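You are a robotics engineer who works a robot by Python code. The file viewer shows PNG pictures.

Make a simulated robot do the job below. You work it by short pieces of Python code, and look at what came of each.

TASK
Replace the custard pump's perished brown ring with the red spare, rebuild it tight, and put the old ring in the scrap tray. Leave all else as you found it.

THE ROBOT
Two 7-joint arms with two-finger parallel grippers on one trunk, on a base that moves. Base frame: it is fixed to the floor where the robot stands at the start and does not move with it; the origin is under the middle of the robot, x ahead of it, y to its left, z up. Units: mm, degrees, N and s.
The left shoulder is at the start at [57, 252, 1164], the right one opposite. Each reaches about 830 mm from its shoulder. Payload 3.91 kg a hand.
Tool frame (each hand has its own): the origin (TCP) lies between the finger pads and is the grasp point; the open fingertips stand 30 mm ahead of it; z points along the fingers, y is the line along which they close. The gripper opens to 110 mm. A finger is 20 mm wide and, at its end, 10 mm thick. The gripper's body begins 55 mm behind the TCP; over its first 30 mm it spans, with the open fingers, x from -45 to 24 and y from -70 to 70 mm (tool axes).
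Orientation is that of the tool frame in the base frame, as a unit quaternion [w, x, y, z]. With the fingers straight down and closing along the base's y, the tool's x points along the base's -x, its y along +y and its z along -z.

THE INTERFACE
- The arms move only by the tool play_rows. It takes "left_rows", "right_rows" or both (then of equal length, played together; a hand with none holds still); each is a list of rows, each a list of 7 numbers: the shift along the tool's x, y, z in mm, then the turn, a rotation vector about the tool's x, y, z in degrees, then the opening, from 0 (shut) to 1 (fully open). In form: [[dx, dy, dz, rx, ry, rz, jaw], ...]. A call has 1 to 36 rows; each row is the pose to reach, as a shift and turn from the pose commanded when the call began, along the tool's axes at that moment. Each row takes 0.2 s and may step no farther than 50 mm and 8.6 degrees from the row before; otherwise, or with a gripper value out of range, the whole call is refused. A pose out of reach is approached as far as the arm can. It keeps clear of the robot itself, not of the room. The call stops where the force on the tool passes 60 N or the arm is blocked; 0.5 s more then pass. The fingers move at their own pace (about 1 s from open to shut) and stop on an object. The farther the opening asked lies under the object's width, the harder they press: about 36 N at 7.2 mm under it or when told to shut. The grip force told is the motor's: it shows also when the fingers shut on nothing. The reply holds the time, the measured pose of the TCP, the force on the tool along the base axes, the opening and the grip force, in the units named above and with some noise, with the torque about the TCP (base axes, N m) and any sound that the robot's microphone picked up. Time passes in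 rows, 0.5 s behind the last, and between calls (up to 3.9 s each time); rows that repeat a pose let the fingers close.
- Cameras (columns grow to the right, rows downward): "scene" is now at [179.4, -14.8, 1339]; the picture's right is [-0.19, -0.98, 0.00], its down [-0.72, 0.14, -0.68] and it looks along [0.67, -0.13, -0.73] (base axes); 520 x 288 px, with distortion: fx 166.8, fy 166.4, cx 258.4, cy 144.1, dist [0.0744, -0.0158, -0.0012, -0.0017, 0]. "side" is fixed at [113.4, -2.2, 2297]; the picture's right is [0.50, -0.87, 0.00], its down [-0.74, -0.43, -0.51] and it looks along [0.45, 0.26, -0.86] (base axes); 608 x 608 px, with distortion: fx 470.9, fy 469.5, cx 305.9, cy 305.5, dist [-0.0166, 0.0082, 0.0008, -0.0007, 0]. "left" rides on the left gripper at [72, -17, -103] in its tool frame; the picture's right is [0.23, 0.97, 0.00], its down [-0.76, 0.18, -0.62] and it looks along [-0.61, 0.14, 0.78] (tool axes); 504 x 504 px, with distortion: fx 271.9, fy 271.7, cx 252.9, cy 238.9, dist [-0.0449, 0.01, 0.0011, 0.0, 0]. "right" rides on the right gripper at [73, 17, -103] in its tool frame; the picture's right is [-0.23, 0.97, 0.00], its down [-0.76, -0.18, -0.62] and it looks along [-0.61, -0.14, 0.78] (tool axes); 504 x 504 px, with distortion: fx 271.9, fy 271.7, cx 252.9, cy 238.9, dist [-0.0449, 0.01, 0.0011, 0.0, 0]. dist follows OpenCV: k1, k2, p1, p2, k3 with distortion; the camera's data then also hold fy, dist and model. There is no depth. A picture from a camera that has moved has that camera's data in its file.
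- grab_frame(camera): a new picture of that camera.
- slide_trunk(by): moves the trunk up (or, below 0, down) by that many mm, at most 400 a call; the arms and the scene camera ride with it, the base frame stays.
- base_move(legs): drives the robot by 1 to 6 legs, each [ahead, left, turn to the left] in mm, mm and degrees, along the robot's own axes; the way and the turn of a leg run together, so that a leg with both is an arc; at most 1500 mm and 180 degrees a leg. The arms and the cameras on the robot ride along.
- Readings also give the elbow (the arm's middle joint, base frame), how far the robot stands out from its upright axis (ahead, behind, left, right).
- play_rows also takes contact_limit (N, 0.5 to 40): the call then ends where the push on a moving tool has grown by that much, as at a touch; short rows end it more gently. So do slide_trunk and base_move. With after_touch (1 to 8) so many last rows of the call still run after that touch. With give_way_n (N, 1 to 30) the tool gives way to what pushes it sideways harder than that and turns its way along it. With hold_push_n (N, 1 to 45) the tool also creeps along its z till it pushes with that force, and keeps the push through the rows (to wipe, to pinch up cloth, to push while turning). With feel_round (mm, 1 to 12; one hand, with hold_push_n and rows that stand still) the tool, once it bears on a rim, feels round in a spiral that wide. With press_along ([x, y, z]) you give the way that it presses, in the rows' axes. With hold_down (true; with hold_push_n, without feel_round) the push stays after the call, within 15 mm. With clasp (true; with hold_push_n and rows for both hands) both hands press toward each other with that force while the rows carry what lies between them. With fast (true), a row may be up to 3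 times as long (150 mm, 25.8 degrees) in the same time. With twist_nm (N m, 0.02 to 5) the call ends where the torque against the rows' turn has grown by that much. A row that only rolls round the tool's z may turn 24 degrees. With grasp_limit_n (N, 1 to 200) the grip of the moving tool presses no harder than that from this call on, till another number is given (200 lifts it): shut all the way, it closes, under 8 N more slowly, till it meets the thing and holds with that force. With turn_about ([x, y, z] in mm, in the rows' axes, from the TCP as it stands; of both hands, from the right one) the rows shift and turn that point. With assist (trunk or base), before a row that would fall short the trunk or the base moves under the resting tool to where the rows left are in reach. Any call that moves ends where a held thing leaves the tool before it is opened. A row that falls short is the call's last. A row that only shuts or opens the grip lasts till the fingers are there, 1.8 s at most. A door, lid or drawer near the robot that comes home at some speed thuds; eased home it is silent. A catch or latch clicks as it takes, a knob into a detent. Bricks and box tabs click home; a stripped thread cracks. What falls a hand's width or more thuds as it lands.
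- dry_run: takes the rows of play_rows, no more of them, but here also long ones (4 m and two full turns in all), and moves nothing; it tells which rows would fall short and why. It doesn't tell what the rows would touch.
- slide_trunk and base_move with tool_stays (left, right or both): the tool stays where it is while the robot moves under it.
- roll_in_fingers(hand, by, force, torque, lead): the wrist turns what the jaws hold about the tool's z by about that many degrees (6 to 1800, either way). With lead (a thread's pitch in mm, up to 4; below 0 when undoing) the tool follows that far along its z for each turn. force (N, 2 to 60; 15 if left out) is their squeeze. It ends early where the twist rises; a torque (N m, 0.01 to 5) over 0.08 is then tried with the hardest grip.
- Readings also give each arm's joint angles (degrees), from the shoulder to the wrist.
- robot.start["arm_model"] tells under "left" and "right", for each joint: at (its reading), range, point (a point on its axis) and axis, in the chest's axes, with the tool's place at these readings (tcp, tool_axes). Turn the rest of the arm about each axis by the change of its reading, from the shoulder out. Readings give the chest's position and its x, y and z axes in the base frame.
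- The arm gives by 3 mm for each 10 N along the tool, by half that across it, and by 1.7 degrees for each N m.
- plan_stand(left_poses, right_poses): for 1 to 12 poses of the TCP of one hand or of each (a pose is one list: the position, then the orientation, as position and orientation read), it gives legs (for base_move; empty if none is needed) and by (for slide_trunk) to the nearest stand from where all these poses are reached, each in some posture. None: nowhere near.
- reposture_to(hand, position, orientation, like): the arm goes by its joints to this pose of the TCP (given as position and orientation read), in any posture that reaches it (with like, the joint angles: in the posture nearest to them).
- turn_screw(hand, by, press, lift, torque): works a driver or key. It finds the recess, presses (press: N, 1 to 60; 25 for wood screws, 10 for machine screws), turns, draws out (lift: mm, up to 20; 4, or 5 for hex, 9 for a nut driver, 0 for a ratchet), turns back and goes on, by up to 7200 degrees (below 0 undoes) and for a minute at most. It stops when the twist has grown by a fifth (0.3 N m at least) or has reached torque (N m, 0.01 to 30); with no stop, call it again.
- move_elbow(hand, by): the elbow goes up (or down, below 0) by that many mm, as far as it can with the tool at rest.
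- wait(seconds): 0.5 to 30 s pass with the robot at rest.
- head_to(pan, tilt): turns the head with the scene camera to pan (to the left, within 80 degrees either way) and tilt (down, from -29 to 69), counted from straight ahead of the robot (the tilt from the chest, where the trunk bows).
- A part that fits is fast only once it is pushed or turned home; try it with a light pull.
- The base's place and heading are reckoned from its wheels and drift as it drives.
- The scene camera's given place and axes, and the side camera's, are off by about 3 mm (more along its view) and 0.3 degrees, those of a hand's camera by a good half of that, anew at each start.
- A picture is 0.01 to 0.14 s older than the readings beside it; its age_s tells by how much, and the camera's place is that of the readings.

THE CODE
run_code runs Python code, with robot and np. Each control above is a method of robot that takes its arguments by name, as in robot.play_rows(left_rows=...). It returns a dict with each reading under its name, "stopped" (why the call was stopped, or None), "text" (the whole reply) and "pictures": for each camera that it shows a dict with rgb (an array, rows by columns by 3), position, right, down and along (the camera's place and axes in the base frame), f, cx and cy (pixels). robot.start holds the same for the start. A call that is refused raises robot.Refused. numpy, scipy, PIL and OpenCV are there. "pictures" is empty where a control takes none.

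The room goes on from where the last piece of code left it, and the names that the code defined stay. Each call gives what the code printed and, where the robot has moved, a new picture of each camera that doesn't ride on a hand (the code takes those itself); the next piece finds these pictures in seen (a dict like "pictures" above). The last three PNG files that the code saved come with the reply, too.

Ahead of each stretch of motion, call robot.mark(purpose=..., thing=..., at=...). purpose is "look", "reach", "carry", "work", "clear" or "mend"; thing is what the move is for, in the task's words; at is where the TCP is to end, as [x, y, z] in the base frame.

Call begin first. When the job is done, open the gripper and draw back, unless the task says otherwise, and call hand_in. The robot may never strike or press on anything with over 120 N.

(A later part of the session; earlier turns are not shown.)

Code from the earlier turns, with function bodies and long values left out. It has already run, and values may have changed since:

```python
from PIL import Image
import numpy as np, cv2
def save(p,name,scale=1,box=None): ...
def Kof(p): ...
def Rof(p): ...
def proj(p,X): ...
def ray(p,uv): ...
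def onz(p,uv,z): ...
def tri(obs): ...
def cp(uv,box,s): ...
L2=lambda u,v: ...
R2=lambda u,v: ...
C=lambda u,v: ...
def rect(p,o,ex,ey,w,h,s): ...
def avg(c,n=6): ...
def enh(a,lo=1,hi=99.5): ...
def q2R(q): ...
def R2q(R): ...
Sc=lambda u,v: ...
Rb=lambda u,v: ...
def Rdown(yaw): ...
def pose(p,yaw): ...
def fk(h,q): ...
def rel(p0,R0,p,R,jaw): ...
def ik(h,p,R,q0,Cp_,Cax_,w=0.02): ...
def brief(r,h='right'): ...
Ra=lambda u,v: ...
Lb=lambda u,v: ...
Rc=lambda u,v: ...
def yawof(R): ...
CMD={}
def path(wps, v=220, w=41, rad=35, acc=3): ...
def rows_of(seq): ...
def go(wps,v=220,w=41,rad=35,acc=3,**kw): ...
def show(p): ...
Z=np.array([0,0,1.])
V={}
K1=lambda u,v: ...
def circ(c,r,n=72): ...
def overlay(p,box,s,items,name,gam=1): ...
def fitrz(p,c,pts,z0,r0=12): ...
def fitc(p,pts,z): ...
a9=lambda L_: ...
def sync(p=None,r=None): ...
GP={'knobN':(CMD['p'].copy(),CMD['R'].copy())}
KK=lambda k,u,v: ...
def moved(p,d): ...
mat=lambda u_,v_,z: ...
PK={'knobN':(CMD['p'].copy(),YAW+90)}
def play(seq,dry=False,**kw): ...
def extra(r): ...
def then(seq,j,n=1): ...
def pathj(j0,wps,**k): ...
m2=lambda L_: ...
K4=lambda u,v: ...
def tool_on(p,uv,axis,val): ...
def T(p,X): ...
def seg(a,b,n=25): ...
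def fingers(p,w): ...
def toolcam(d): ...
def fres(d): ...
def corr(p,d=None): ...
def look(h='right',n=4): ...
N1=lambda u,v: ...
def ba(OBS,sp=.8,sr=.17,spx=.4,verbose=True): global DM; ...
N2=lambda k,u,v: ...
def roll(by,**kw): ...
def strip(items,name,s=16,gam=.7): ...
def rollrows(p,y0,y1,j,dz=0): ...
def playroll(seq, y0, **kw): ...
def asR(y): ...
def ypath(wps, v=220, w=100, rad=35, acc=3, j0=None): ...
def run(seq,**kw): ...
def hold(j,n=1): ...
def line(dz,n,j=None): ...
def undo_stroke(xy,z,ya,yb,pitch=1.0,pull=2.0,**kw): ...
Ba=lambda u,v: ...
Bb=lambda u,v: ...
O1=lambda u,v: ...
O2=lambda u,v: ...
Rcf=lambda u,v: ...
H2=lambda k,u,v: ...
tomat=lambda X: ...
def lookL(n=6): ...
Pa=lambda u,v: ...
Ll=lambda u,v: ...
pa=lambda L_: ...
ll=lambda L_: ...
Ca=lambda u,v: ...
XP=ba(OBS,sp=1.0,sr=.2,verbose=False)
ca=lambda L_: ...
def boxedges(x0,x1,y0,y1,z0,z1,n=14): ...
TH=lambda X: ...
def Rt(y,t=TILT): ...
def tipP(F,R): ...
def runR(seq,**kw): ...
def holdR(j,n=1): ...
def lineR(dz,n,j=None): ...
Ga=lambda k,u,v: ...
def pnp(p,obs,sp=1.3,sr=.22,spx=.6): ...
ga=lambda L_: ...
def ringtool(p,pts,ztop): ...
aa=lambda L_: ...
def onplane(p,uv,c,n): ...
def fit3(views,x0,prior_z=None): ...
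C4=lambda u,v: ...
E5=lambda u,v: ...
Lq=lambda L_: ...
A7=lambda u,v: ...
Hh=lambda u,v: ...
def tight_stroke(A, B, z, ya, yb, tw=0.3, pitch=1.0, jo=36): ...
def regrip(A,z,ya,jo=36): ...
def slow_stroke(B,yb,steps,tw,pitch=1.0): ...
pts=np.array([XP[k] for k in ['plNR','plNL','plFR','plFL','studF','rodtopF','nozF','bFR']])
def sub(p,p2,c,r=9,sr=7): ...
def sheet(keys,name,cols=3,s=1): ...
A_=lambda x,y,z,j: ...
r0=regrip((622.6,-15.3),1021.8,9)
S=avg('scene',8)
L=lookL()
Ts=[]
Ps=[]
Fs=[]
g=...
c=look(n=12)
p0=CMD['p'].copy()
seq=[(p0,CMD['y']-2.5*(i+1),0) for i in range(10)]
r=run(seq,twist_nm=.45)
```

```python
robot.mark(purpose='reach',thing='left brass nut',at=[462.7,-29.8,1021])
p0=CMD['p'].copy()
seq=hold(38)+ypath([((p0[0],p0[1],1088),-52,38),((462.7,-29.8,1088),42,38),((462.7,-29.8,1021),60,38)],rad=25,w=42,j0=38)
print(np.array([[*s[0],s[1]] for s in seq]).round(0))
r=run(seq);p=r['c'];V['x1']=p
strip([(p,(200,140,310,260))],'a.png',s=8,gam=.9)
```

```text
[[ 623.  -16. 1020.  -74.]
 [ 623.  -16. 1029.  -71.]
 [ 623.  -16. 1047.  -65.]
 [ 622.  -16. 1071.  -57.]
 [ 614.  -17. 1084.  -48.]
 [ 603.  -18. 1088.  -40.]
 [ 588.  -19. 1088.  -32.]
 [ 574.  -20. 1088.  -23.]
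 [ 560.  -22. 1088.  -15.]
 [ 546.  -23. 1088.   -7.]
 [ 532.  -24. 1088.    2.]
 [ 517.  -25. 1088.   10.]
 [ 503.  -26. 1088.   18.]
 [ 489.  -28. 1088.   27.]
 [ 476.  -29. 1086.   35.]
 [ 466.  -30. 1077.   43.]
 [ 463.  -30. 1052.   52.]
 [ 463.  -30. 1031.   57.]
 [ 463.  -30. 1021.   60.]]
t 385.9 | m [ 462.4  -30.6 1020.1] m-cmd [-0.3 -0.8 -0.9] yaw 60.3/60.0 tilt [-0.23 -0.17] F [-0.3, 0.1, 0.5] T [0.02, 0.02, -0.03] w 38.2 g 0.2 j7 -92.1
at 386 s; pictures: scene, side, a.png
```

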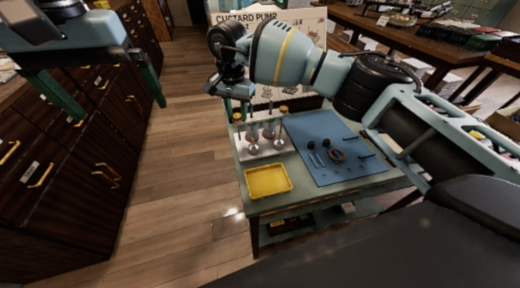

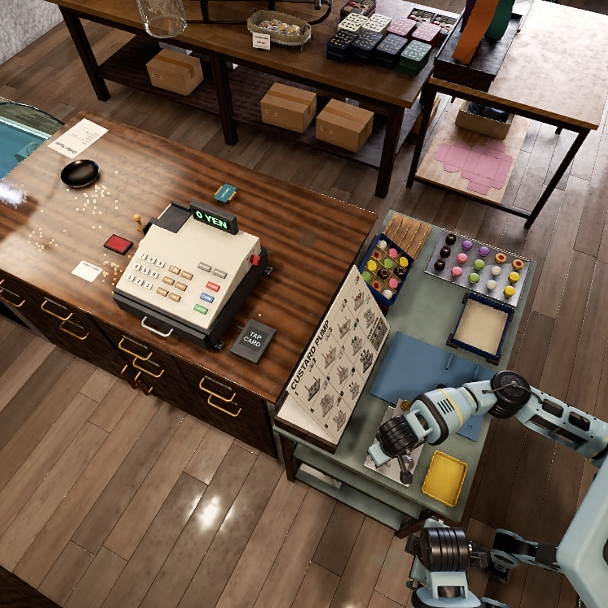

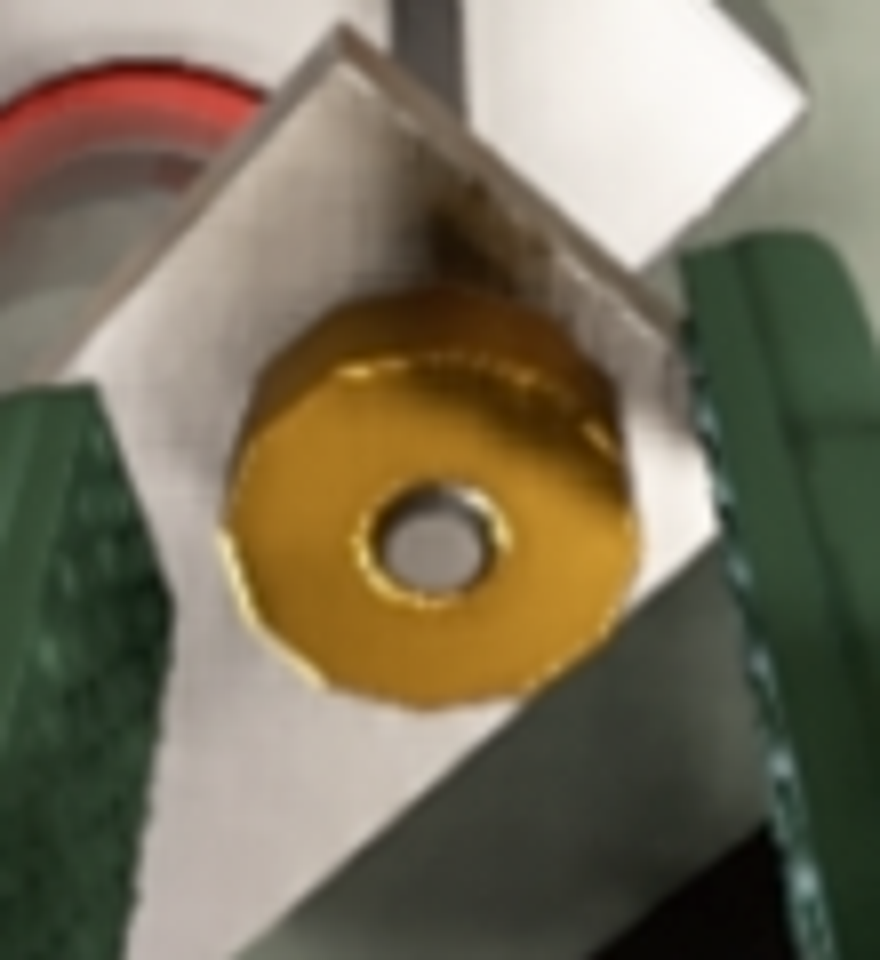

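```python
n=tool_on(V['x1'],(253.6,206.8),2,19.5);print(n)
tgt=CMD['p']+CMD['R']@np.array([n[0],n[1],0])+Z*.4
r=run([(tgt,60,0)]);V['x2']=r['c']
assert 24<r['right_grip_width']<29
robot.mark(purpose='work',thing='left brass nut',at=[float(x) for x in tgt])
r=slow_stroke(tgt[:2],-150,[3]+[5]*35,.42)
V['x3']=r['c']
strip([(V['x2'],(215,170,290,245)),(r['c'],(215,170,290,245))],'a.png',s=11,gam=.6)
S=avg('scene',8);V['Sx3']=S
overlay(S,(220,85,300,165),12,[pts],'b.png')
```

```text
[-1.29796357  0.77026167 19.5       ]
t 386.6 | m [ 462.5  -29.4 1021.4] m-cmd [-0.2 -1.1  0. ] yaw 60.3/60.0 tilt [-0.3 -0.3] F [2.1, -2.8, -0.6] T [-0.07, 0.1, 0.01] w 26.1 g 36.1 j7 -92.5
t 387.6 | m [ 462.1  -29.2 1021. ] m-cmd [-0.6 -0.9 -0.4] yaw 55.2/55.2 tilt [-0.17 -0.22] F [0.4, -0.8, 0.4] T [-0.02, -0.02, -0.23] w 26.1 g 36.4 j7 -87.4
   > stopped in row 3 (right hand): the torque grew by the amount asked; the commanded pose is now the measured one
at 388 s; pictures: scene, side, a.png, b.png
```

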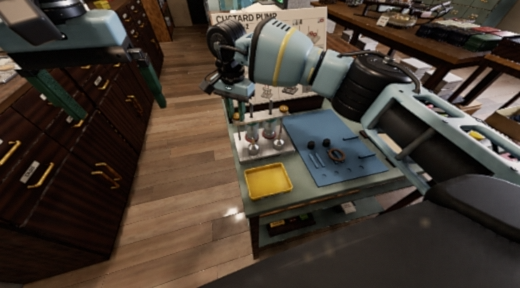

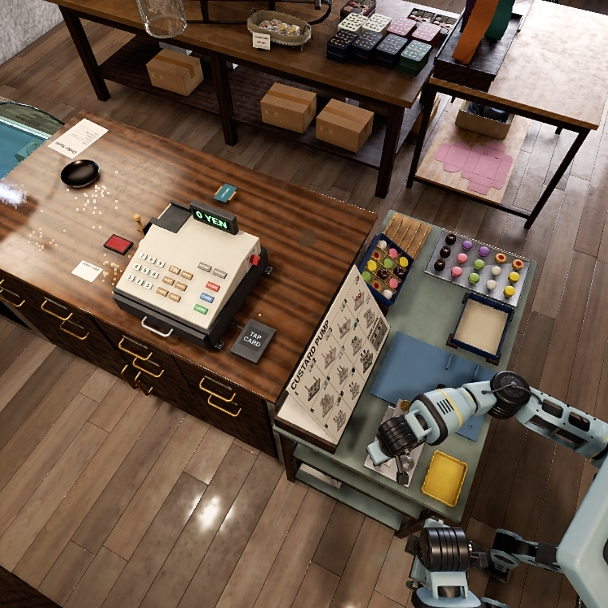

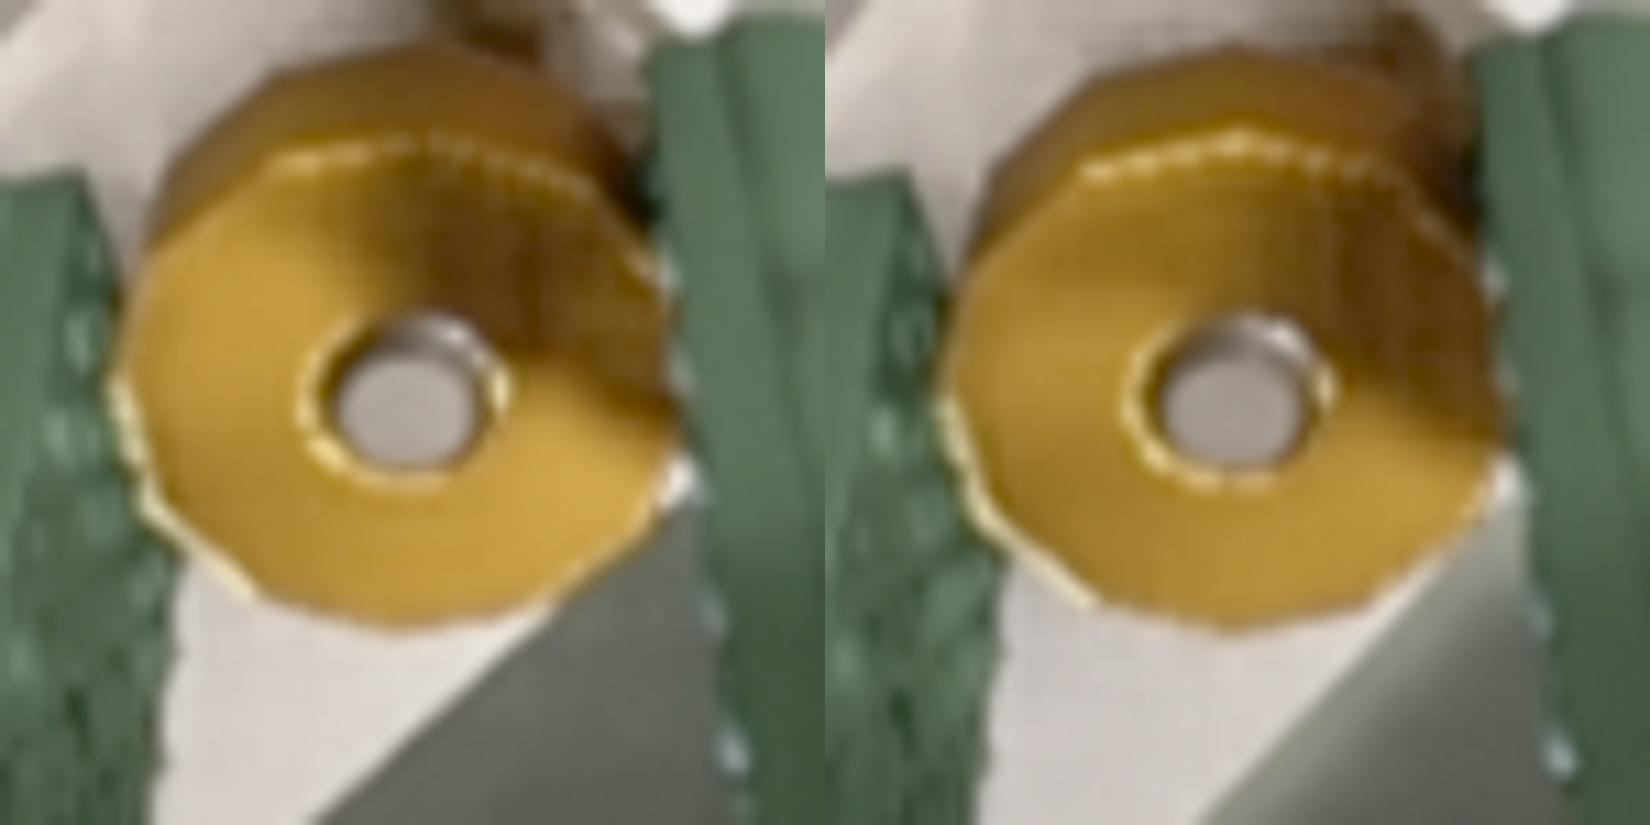

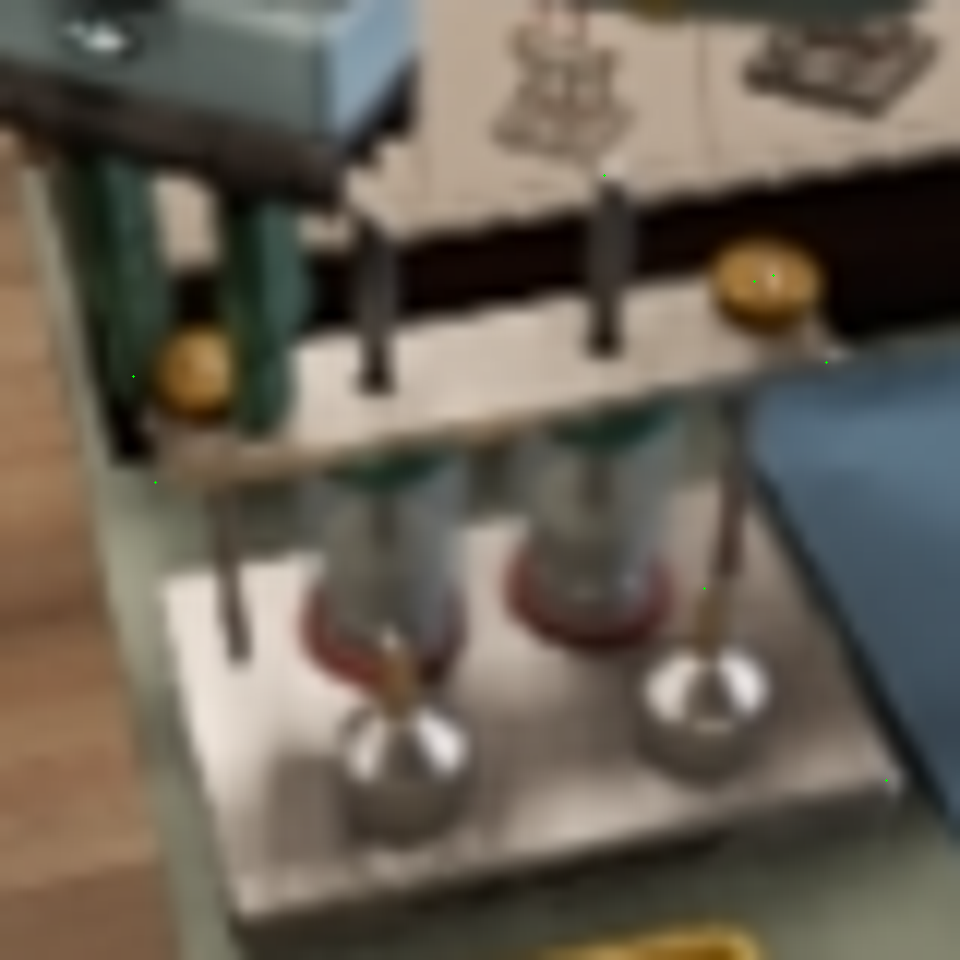

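```python
c=look(n=12);print(c['tp'],yawof(c['tR']))
CMD['p']=np.array([462.3,-29.1,1021.2])
for k in ['k1','k2','k3','m1','k4','k5','k6','k7','n1']: print(k,V[k]['tp'].round(1),round(yawof(V[k]['tR']),1))
sheet(['k1','k2','k3','m1','k4','k5','k6','k7','n1'],'a.png',s=1.25)
print(PK.keys() if isinstance(PK,dict) else PK, GP)
```

```text
[ 461.88132828  -29.0663453  1020.83960504] 55.2351484483308
k1 [ 510.   -23.3 1102.6] 95.1
k2 [ 510.7  -26.3 1065. ] 94.5
k3 [ 512.8  -26.2 1105.5] 94.7
m1 [718.9 -94.7 900.9] 94.5
k4 [ 575.3  -19.9 1104.2] 94.5
k5 [ 573.4  -18.8 1063.9] 94.5
k6 [ 574.5  -19.1 1097.6] 94.5
k7 [ 575.2  -21.  1108.7] 94.6
n1 [ 621.7  -14.8 1052.2] 4.7
dict_keys(['knobN', 'knobF', 'nutF', 'nutN', 'bridge', 'piston', 'barrel', 'old']) {'knobN': (array([ 511.1,  -25.2, 1064. ]), array([[ 0.08367784, -0.99649286,  0.        ],
       [-0.99649286, -0.08367784,  0.        ],
       [ 0.        ,  0.        , -1.        ]])), 'knobF': array([ 574.23803024,  -18.93499101, 1064.1589694 ]), 'bridge': (array([ 541.9,  -22. , 1006.5]), array([ 544.03839991,  -21.91644273, 1007.43099763])), 'piston': (array([ 509. ,  -25.3, 1035. ]), array([ 507.89532404,  -24.84732871, 1034.21462403])), 'barrel': (array([508.5, -25.4, 982. ]), array([507.40146591, -24.88701487, 980.48257883])), 'ring': (array([507.31581418, -24.58417802, 921.59844406]), array([507.3020729 , -23.97638272, 921.56523102]))}
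at 388 s; pictures: a.png
```

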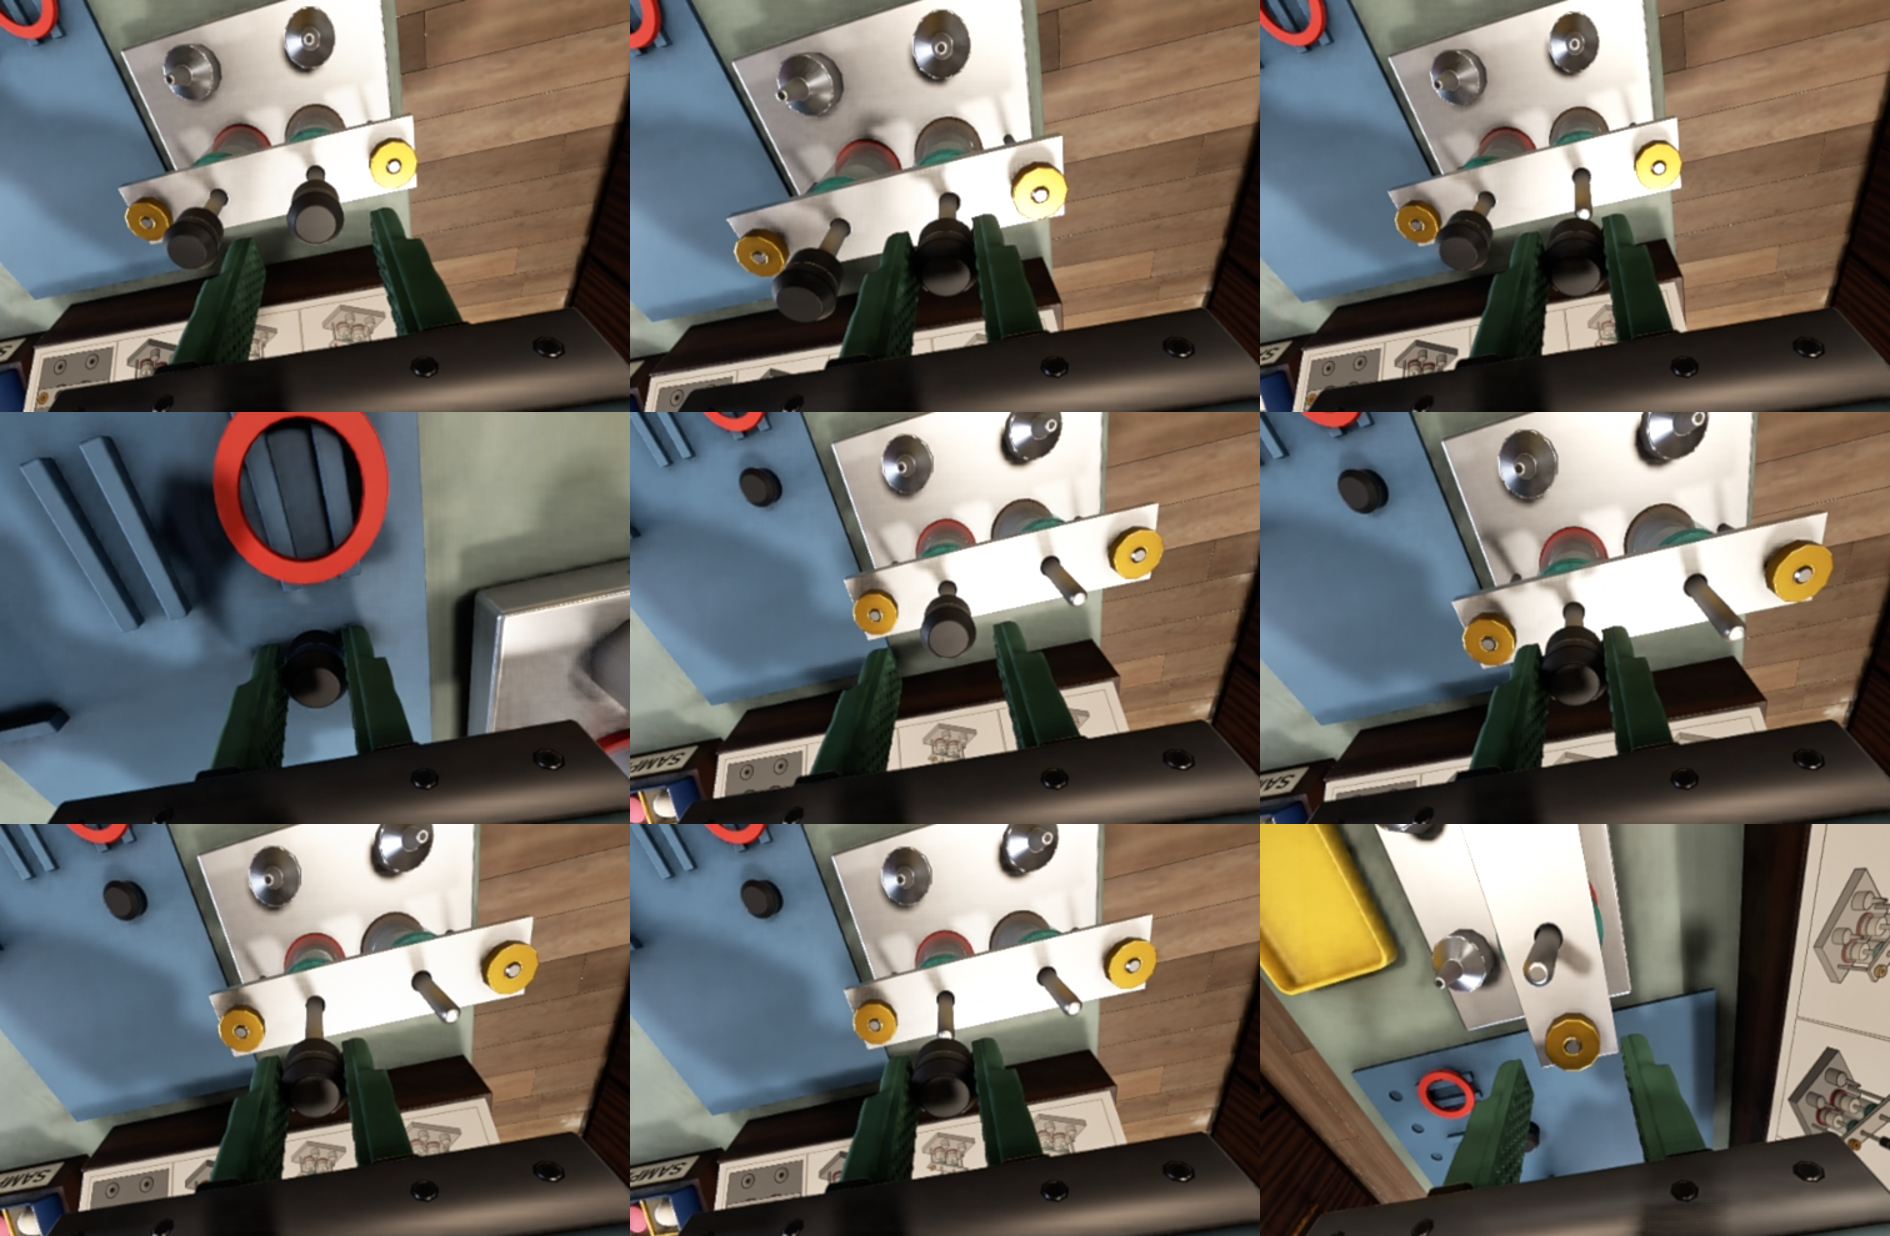

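```python
robot.mark(purpose='reach',thing='left black knob',at=[719.3,-95.8,901])
p0=CMD['p'].copy()
seq=hold(38)+ypath([((p0[0],p0[1],1090),62,40),((640,-78,1090),85,40),((719.3,-95.8,1000),92,40),((719.3,-95.8,901.3),94.8,40)],rad=[30,50,45],w=42,j0=38)
print(np.array([[*s[0],s[1]] for s in seq]).round(0))
r=run(seq);p=r['c'];V['y1']=p
strip([(V['m1'],(192,150,312,270)),(p,(192,150,312,270))],'a.png',s=8,gam=.5)
```

```text
[[ 462.  -29. 1021.   55.]
 [ 462.  -29. 1035.   57.]
 [ 462.  -29. 1062.   59.]
 [ 486.  -36. 1090.   65.]
 [ 526.  -47. 1090.   70.]
 [ 565.  -57. 1090.   75.]
 [ 605.  -68. 1089.   80.]
 [ 643.  -78. 1077.   85.]
 [ 674.  -86. 1052.   88.]
 [ 700.  -91. 1021.   90.]
 [ 716.  -95.  983.   92.]
 [ 719.  -96.  942.   94.]
 [ 719.  -96.  915.   94.]
 [ 719.  -96.  901.   95.]]
t 391.2 | m [719.9 -98.3 901.3] m-cmd [ 0.6 -2.5  0. ] yaw 94.9/94.8 tilt [-0.27 -0.42] F [-0.7, -0.3, 0.5] T [0.02, -0.01, 0.0] w 40.1 g 0.1 j7 -134.8
at 391 s; pictures: scene, side, a.png
```

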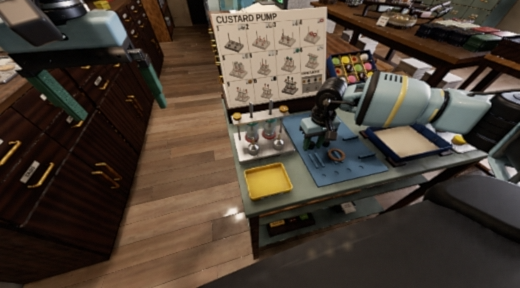

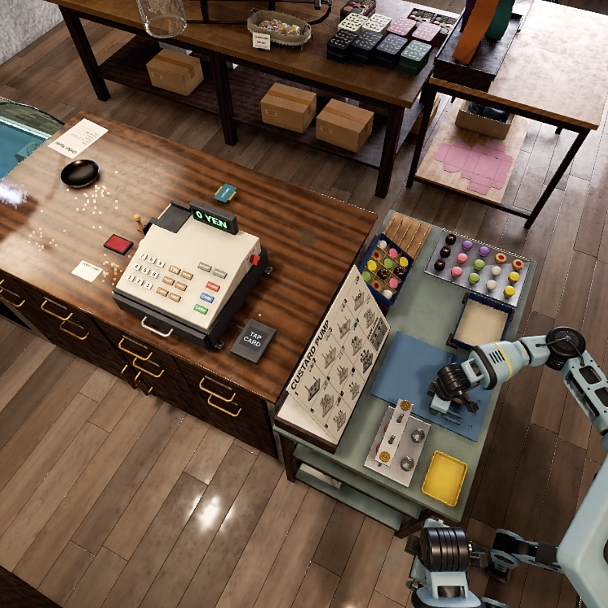

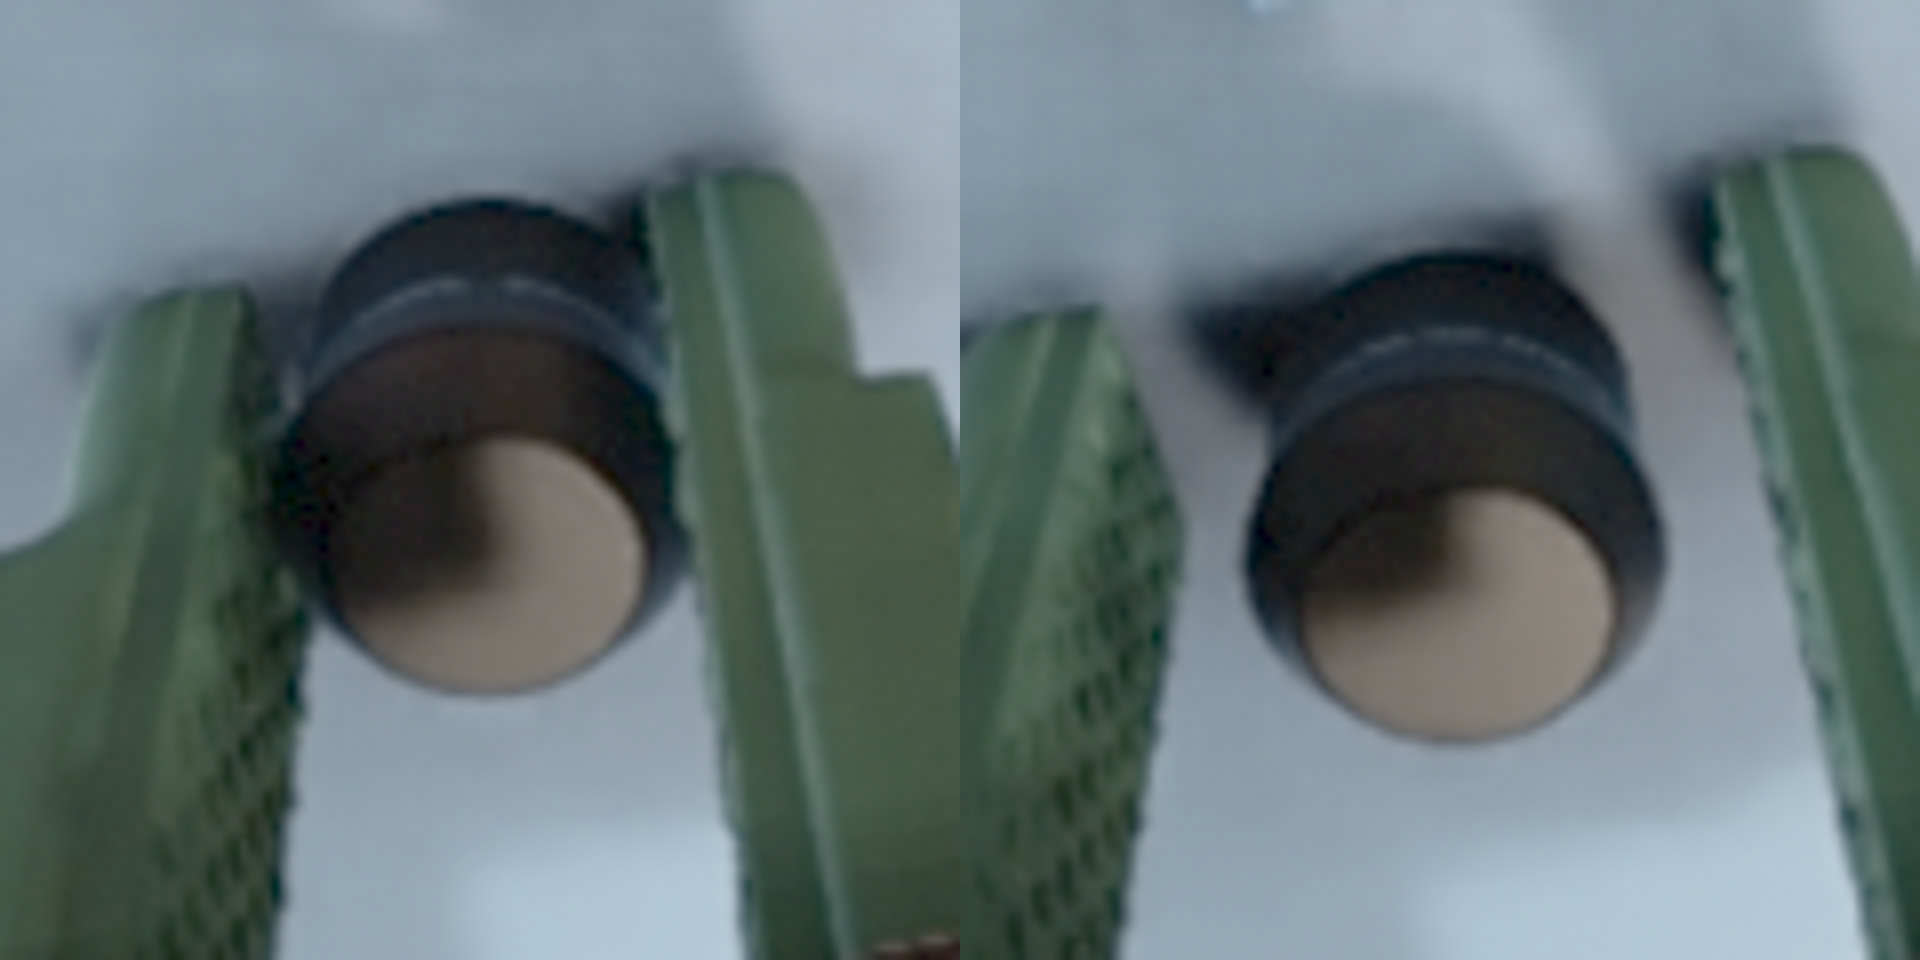

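```python
box=(192,150)
n1=tool_on(V['y1'],cp((1459-960,615),box,8),2,7);n0=tool_on(V['m1'],cp((487,565),box,8),2,7);print(n1,n0)
tgt=CMD['p']+CMD['R']@np.array([n1[0],n1[1],0])-Z*.3
r=run([(tgt,94.8,36),(tgt,94.8,0)]);V['y2']=r['c']
assert 23<r['right_grip_width']<29
robot.mark(purpose='carry',thing='left black knob',at=[509.5,-25,1064])
seq=ypath([((tgt[0]-2,tgt[1],1000),94.8,0),((650,-72,1105),94.8,0),((509.5,-24.5,1108),94.8,0),((509.5,-24.5,1086),94.8,0)],rad=[45,50,12],j0=0)
print(np.array([[*s[0],s[1]] for s in seq]).round(0))
r=run(seq);p=look();V['y3']=p
strip([(V['y2'],(192,130,312,270)),(p,(192,130,312,270))],'a.png',s=8,gam=.6)
overlay(p,(0,0,504,330),3,[np.array([XP[k] for k in XP])],'c.png')
L=lookL();V['Ly3']=L
for k in ['nozN','nozF','bFR','bNR','rodtopF','rodtopN','studF','studN']: print(k,proj(p,XP[k])[0].round(1))
```

```text
[-4.8689356   0.09482132  7.        ] [-0.77130963 -1.06909957  7.        ]
t 391.8 | m [719.3 -90.2 900.4] m-cmd [ 0.5  0.8 -0.6] yaw 95.5/94.8 tilt [-0.3  -0.34] F [0.5, 0.0, 0.1] T [0.0, 0.02, -0.02] w 26.4 g 36.0 j7 -136.1
[[ 719.  -91.  915.   95.]
 [ 718.  -91.  943.   95.]
 [ 714.  -90.  985.   95.]
 [ 700.  -86. 1025.   95.]
 [ 678.  -80. 1061.   95.]
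 [ 650.  -72. 1091.   95.]
 [ 613.  -59. 1105.   95.]
 [ 573.  -46. 1107.   95.]
 [ 533.  -32. 1108.   95.]
 [ 510.  -25. 1100.   95.]
 [ 510.  -24. 1086.   95.]]
t 394.4 | m [ 509.8  -22.  1085.7] m-cmd [ 0.3  2.5 -0.3] yaw 95.4/94.8 tilt [-0.28 -0.4 ] F [1.2, 0.2, -0.6] T [-0.01, -0.01, 0.01] w 25.9 g 35.7 j7 -131.2
nozN [246.2  30.5]
nozF [126.9  64.3]
bFR [87.2 40.9]
bNR [304.  -24.9]
rodtopF [146.4 204.1]
rodtopN [251.7 180.5]
studF [107. 187.]
studN [318.8 140.1]
at 394 s; pictures: scene, side, a.png, c.png
```

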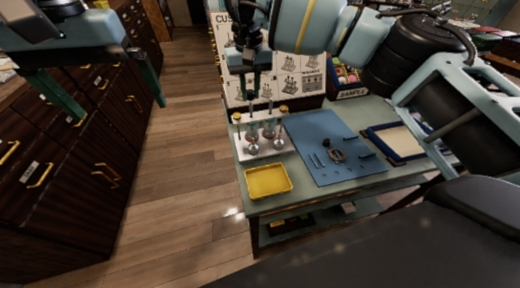

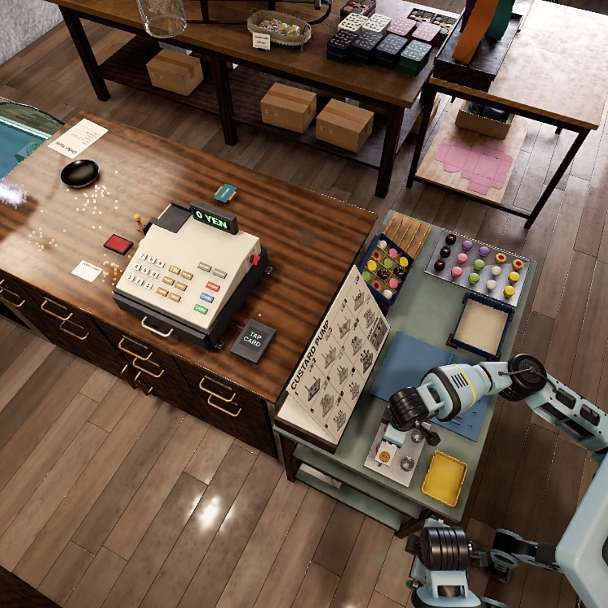

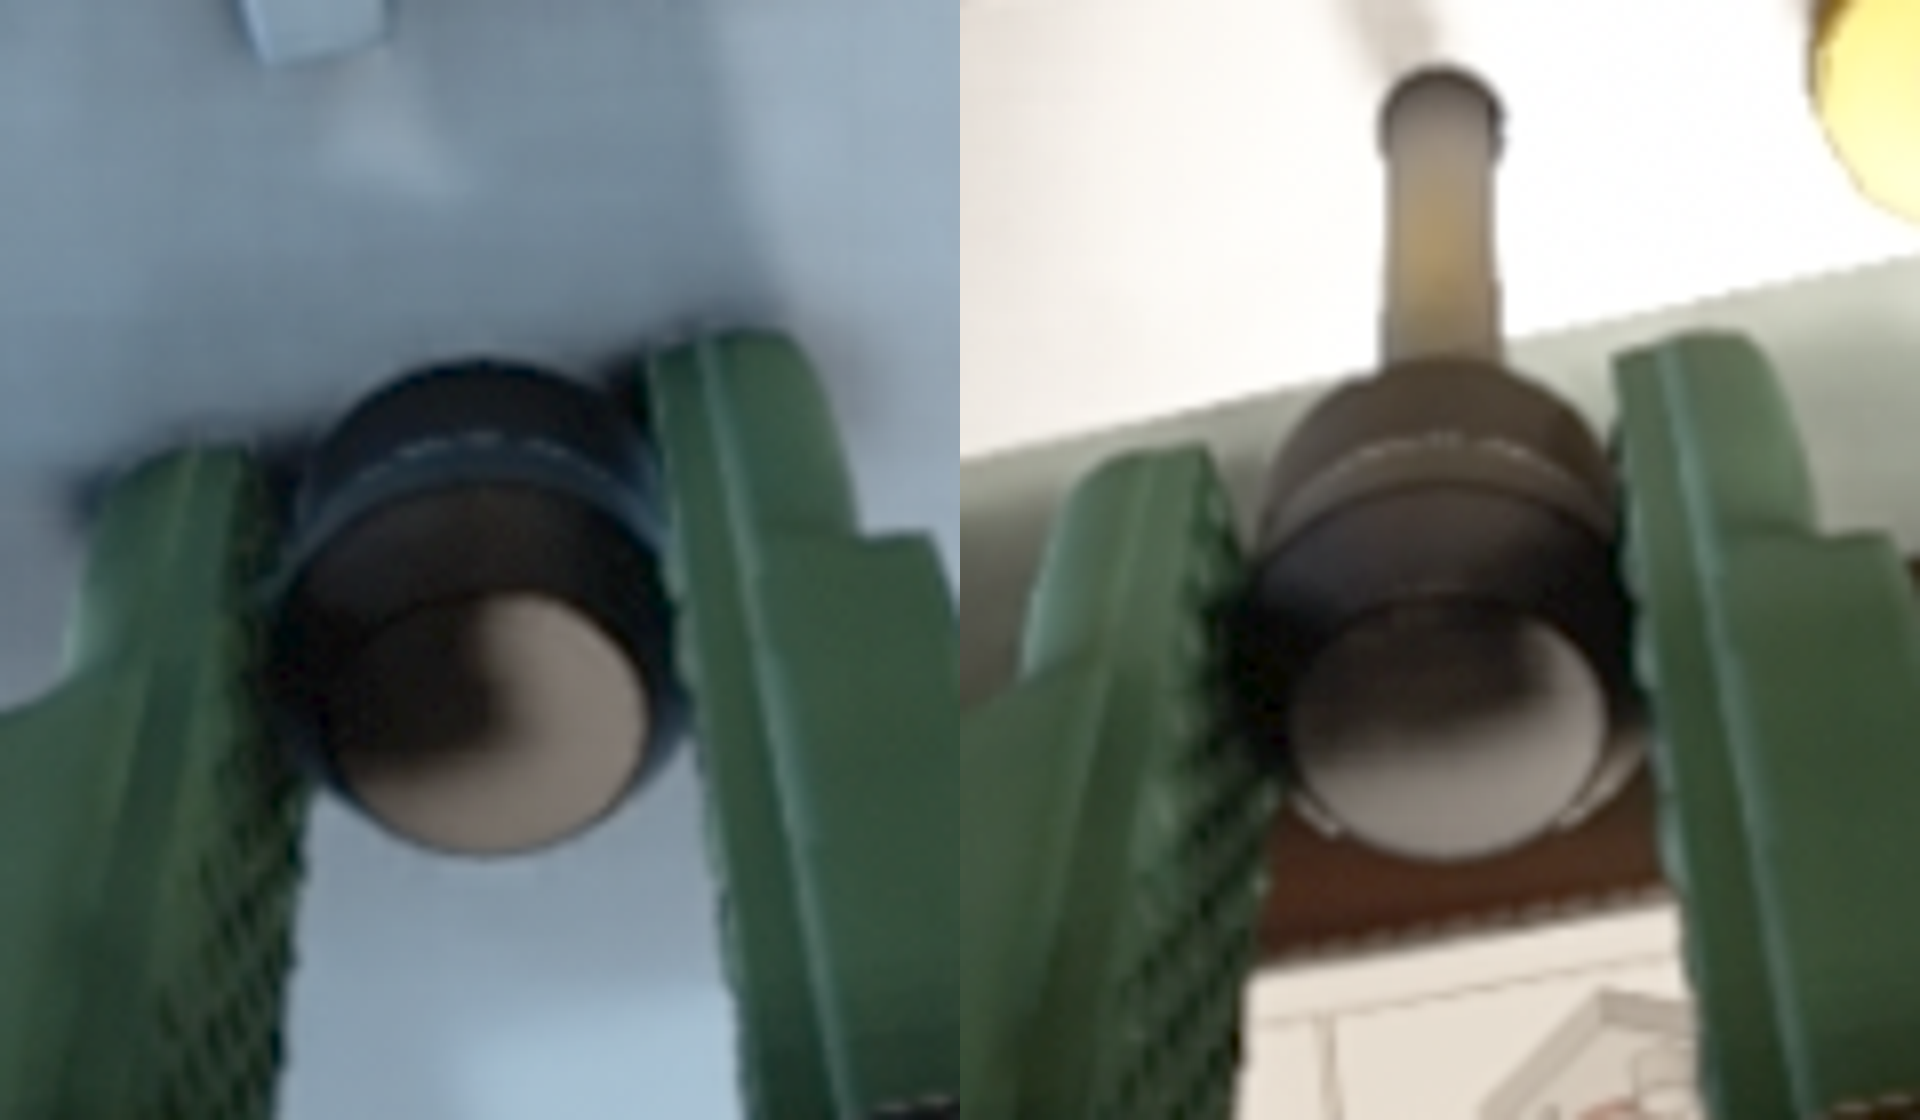

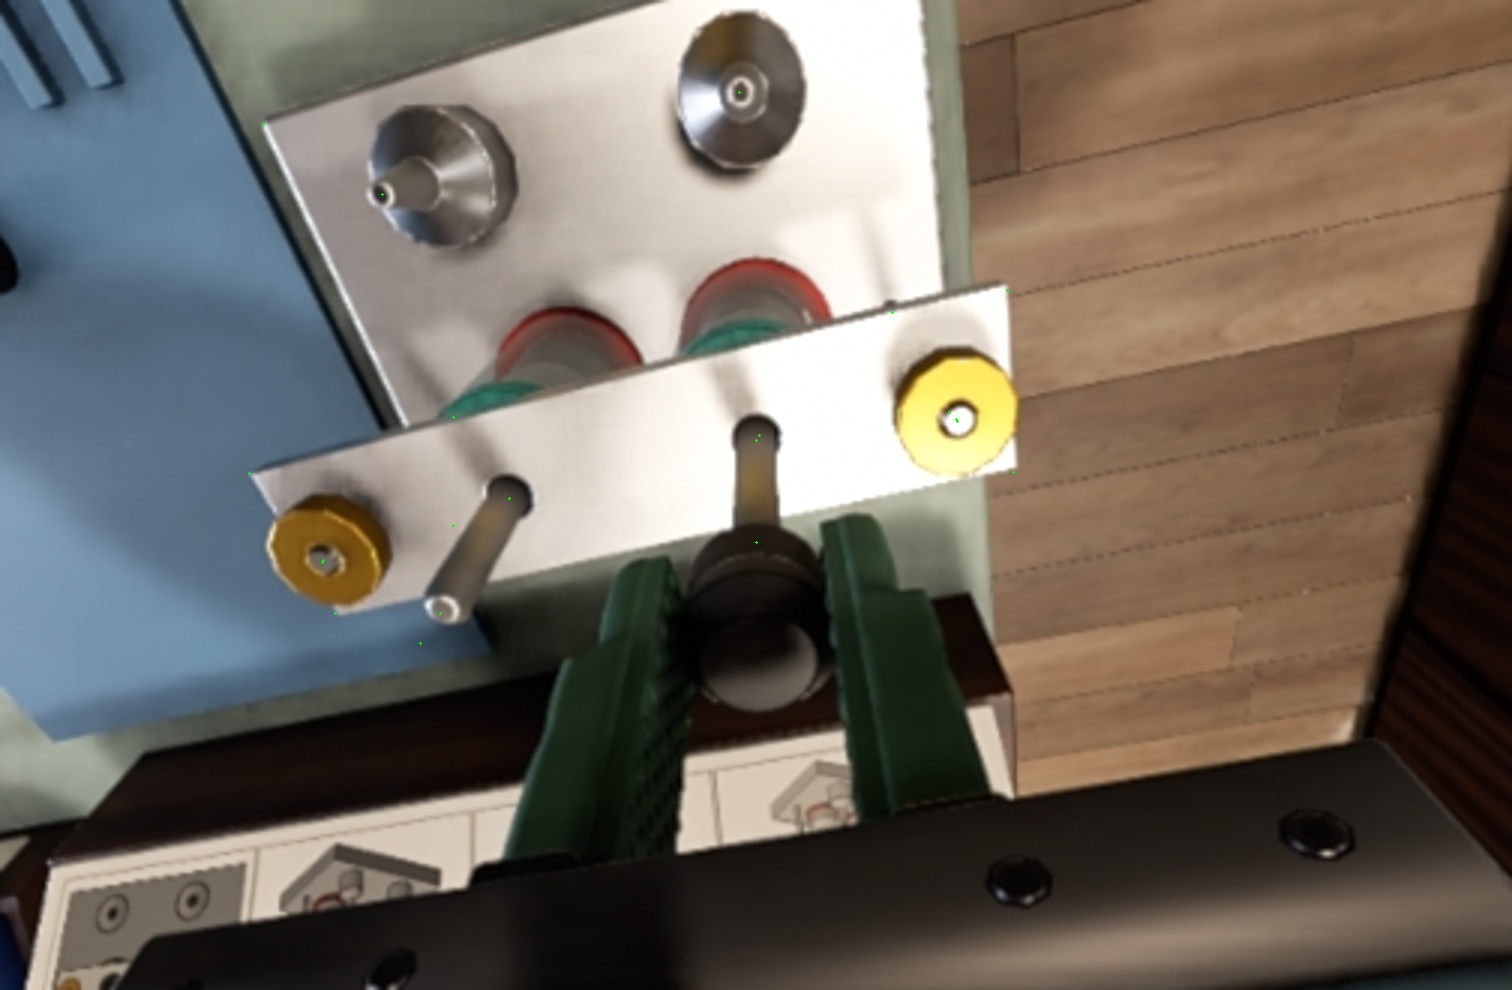

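```python
def auto(p,ref,names,r=6,sr=9):
    pass
for k in ['k2','k5','y3']:
    P=V[k]
    nm=['nozN','nozF','studN','studF']
    bx=[]
    for n in nm:
        u=proj(P,XP[n])[0].round().astype(int); bx.append((P,(u[0]-12,u[1]-12,u[0]+12,u[1]+12)))
    print(k,[b[1][:2] for b in bx])
    strip(bx,'s_%s.png'%k,s=14,gam=1.3)
a=np.concatenate([np.array(Image.open('s_%s.png'%k)) for k in ['k2','k5','y3']],0);Image.fromarray(a).save('a.png')
strip([(V[k],(217,165,287,245)) for k in ['k2','k5','y3']],'b.png',s=9,gam=.5)
```

```text
k2 [(np.int64(237), np.int64(26)), (np.int64(110), np.int64(64)), (np.int64(317), np.int64(144)), (np.int64(92), np.int64(195))]
k5 [(np.int64(337), np.int64(-9)), (np.int64(193), np.int64(32)), (np.int64(423), np.int64(118)), (np.int64(169), np.int64(174))]
y3 [(np.int64(234), np.int64(18)), (np.int64(115), np.int64(52)), (np.int64(307), np.int64(128)), (np.int64(95), np.int64(175))]
at 394 s; pictures: s_y3.png, a.png, b.png
```

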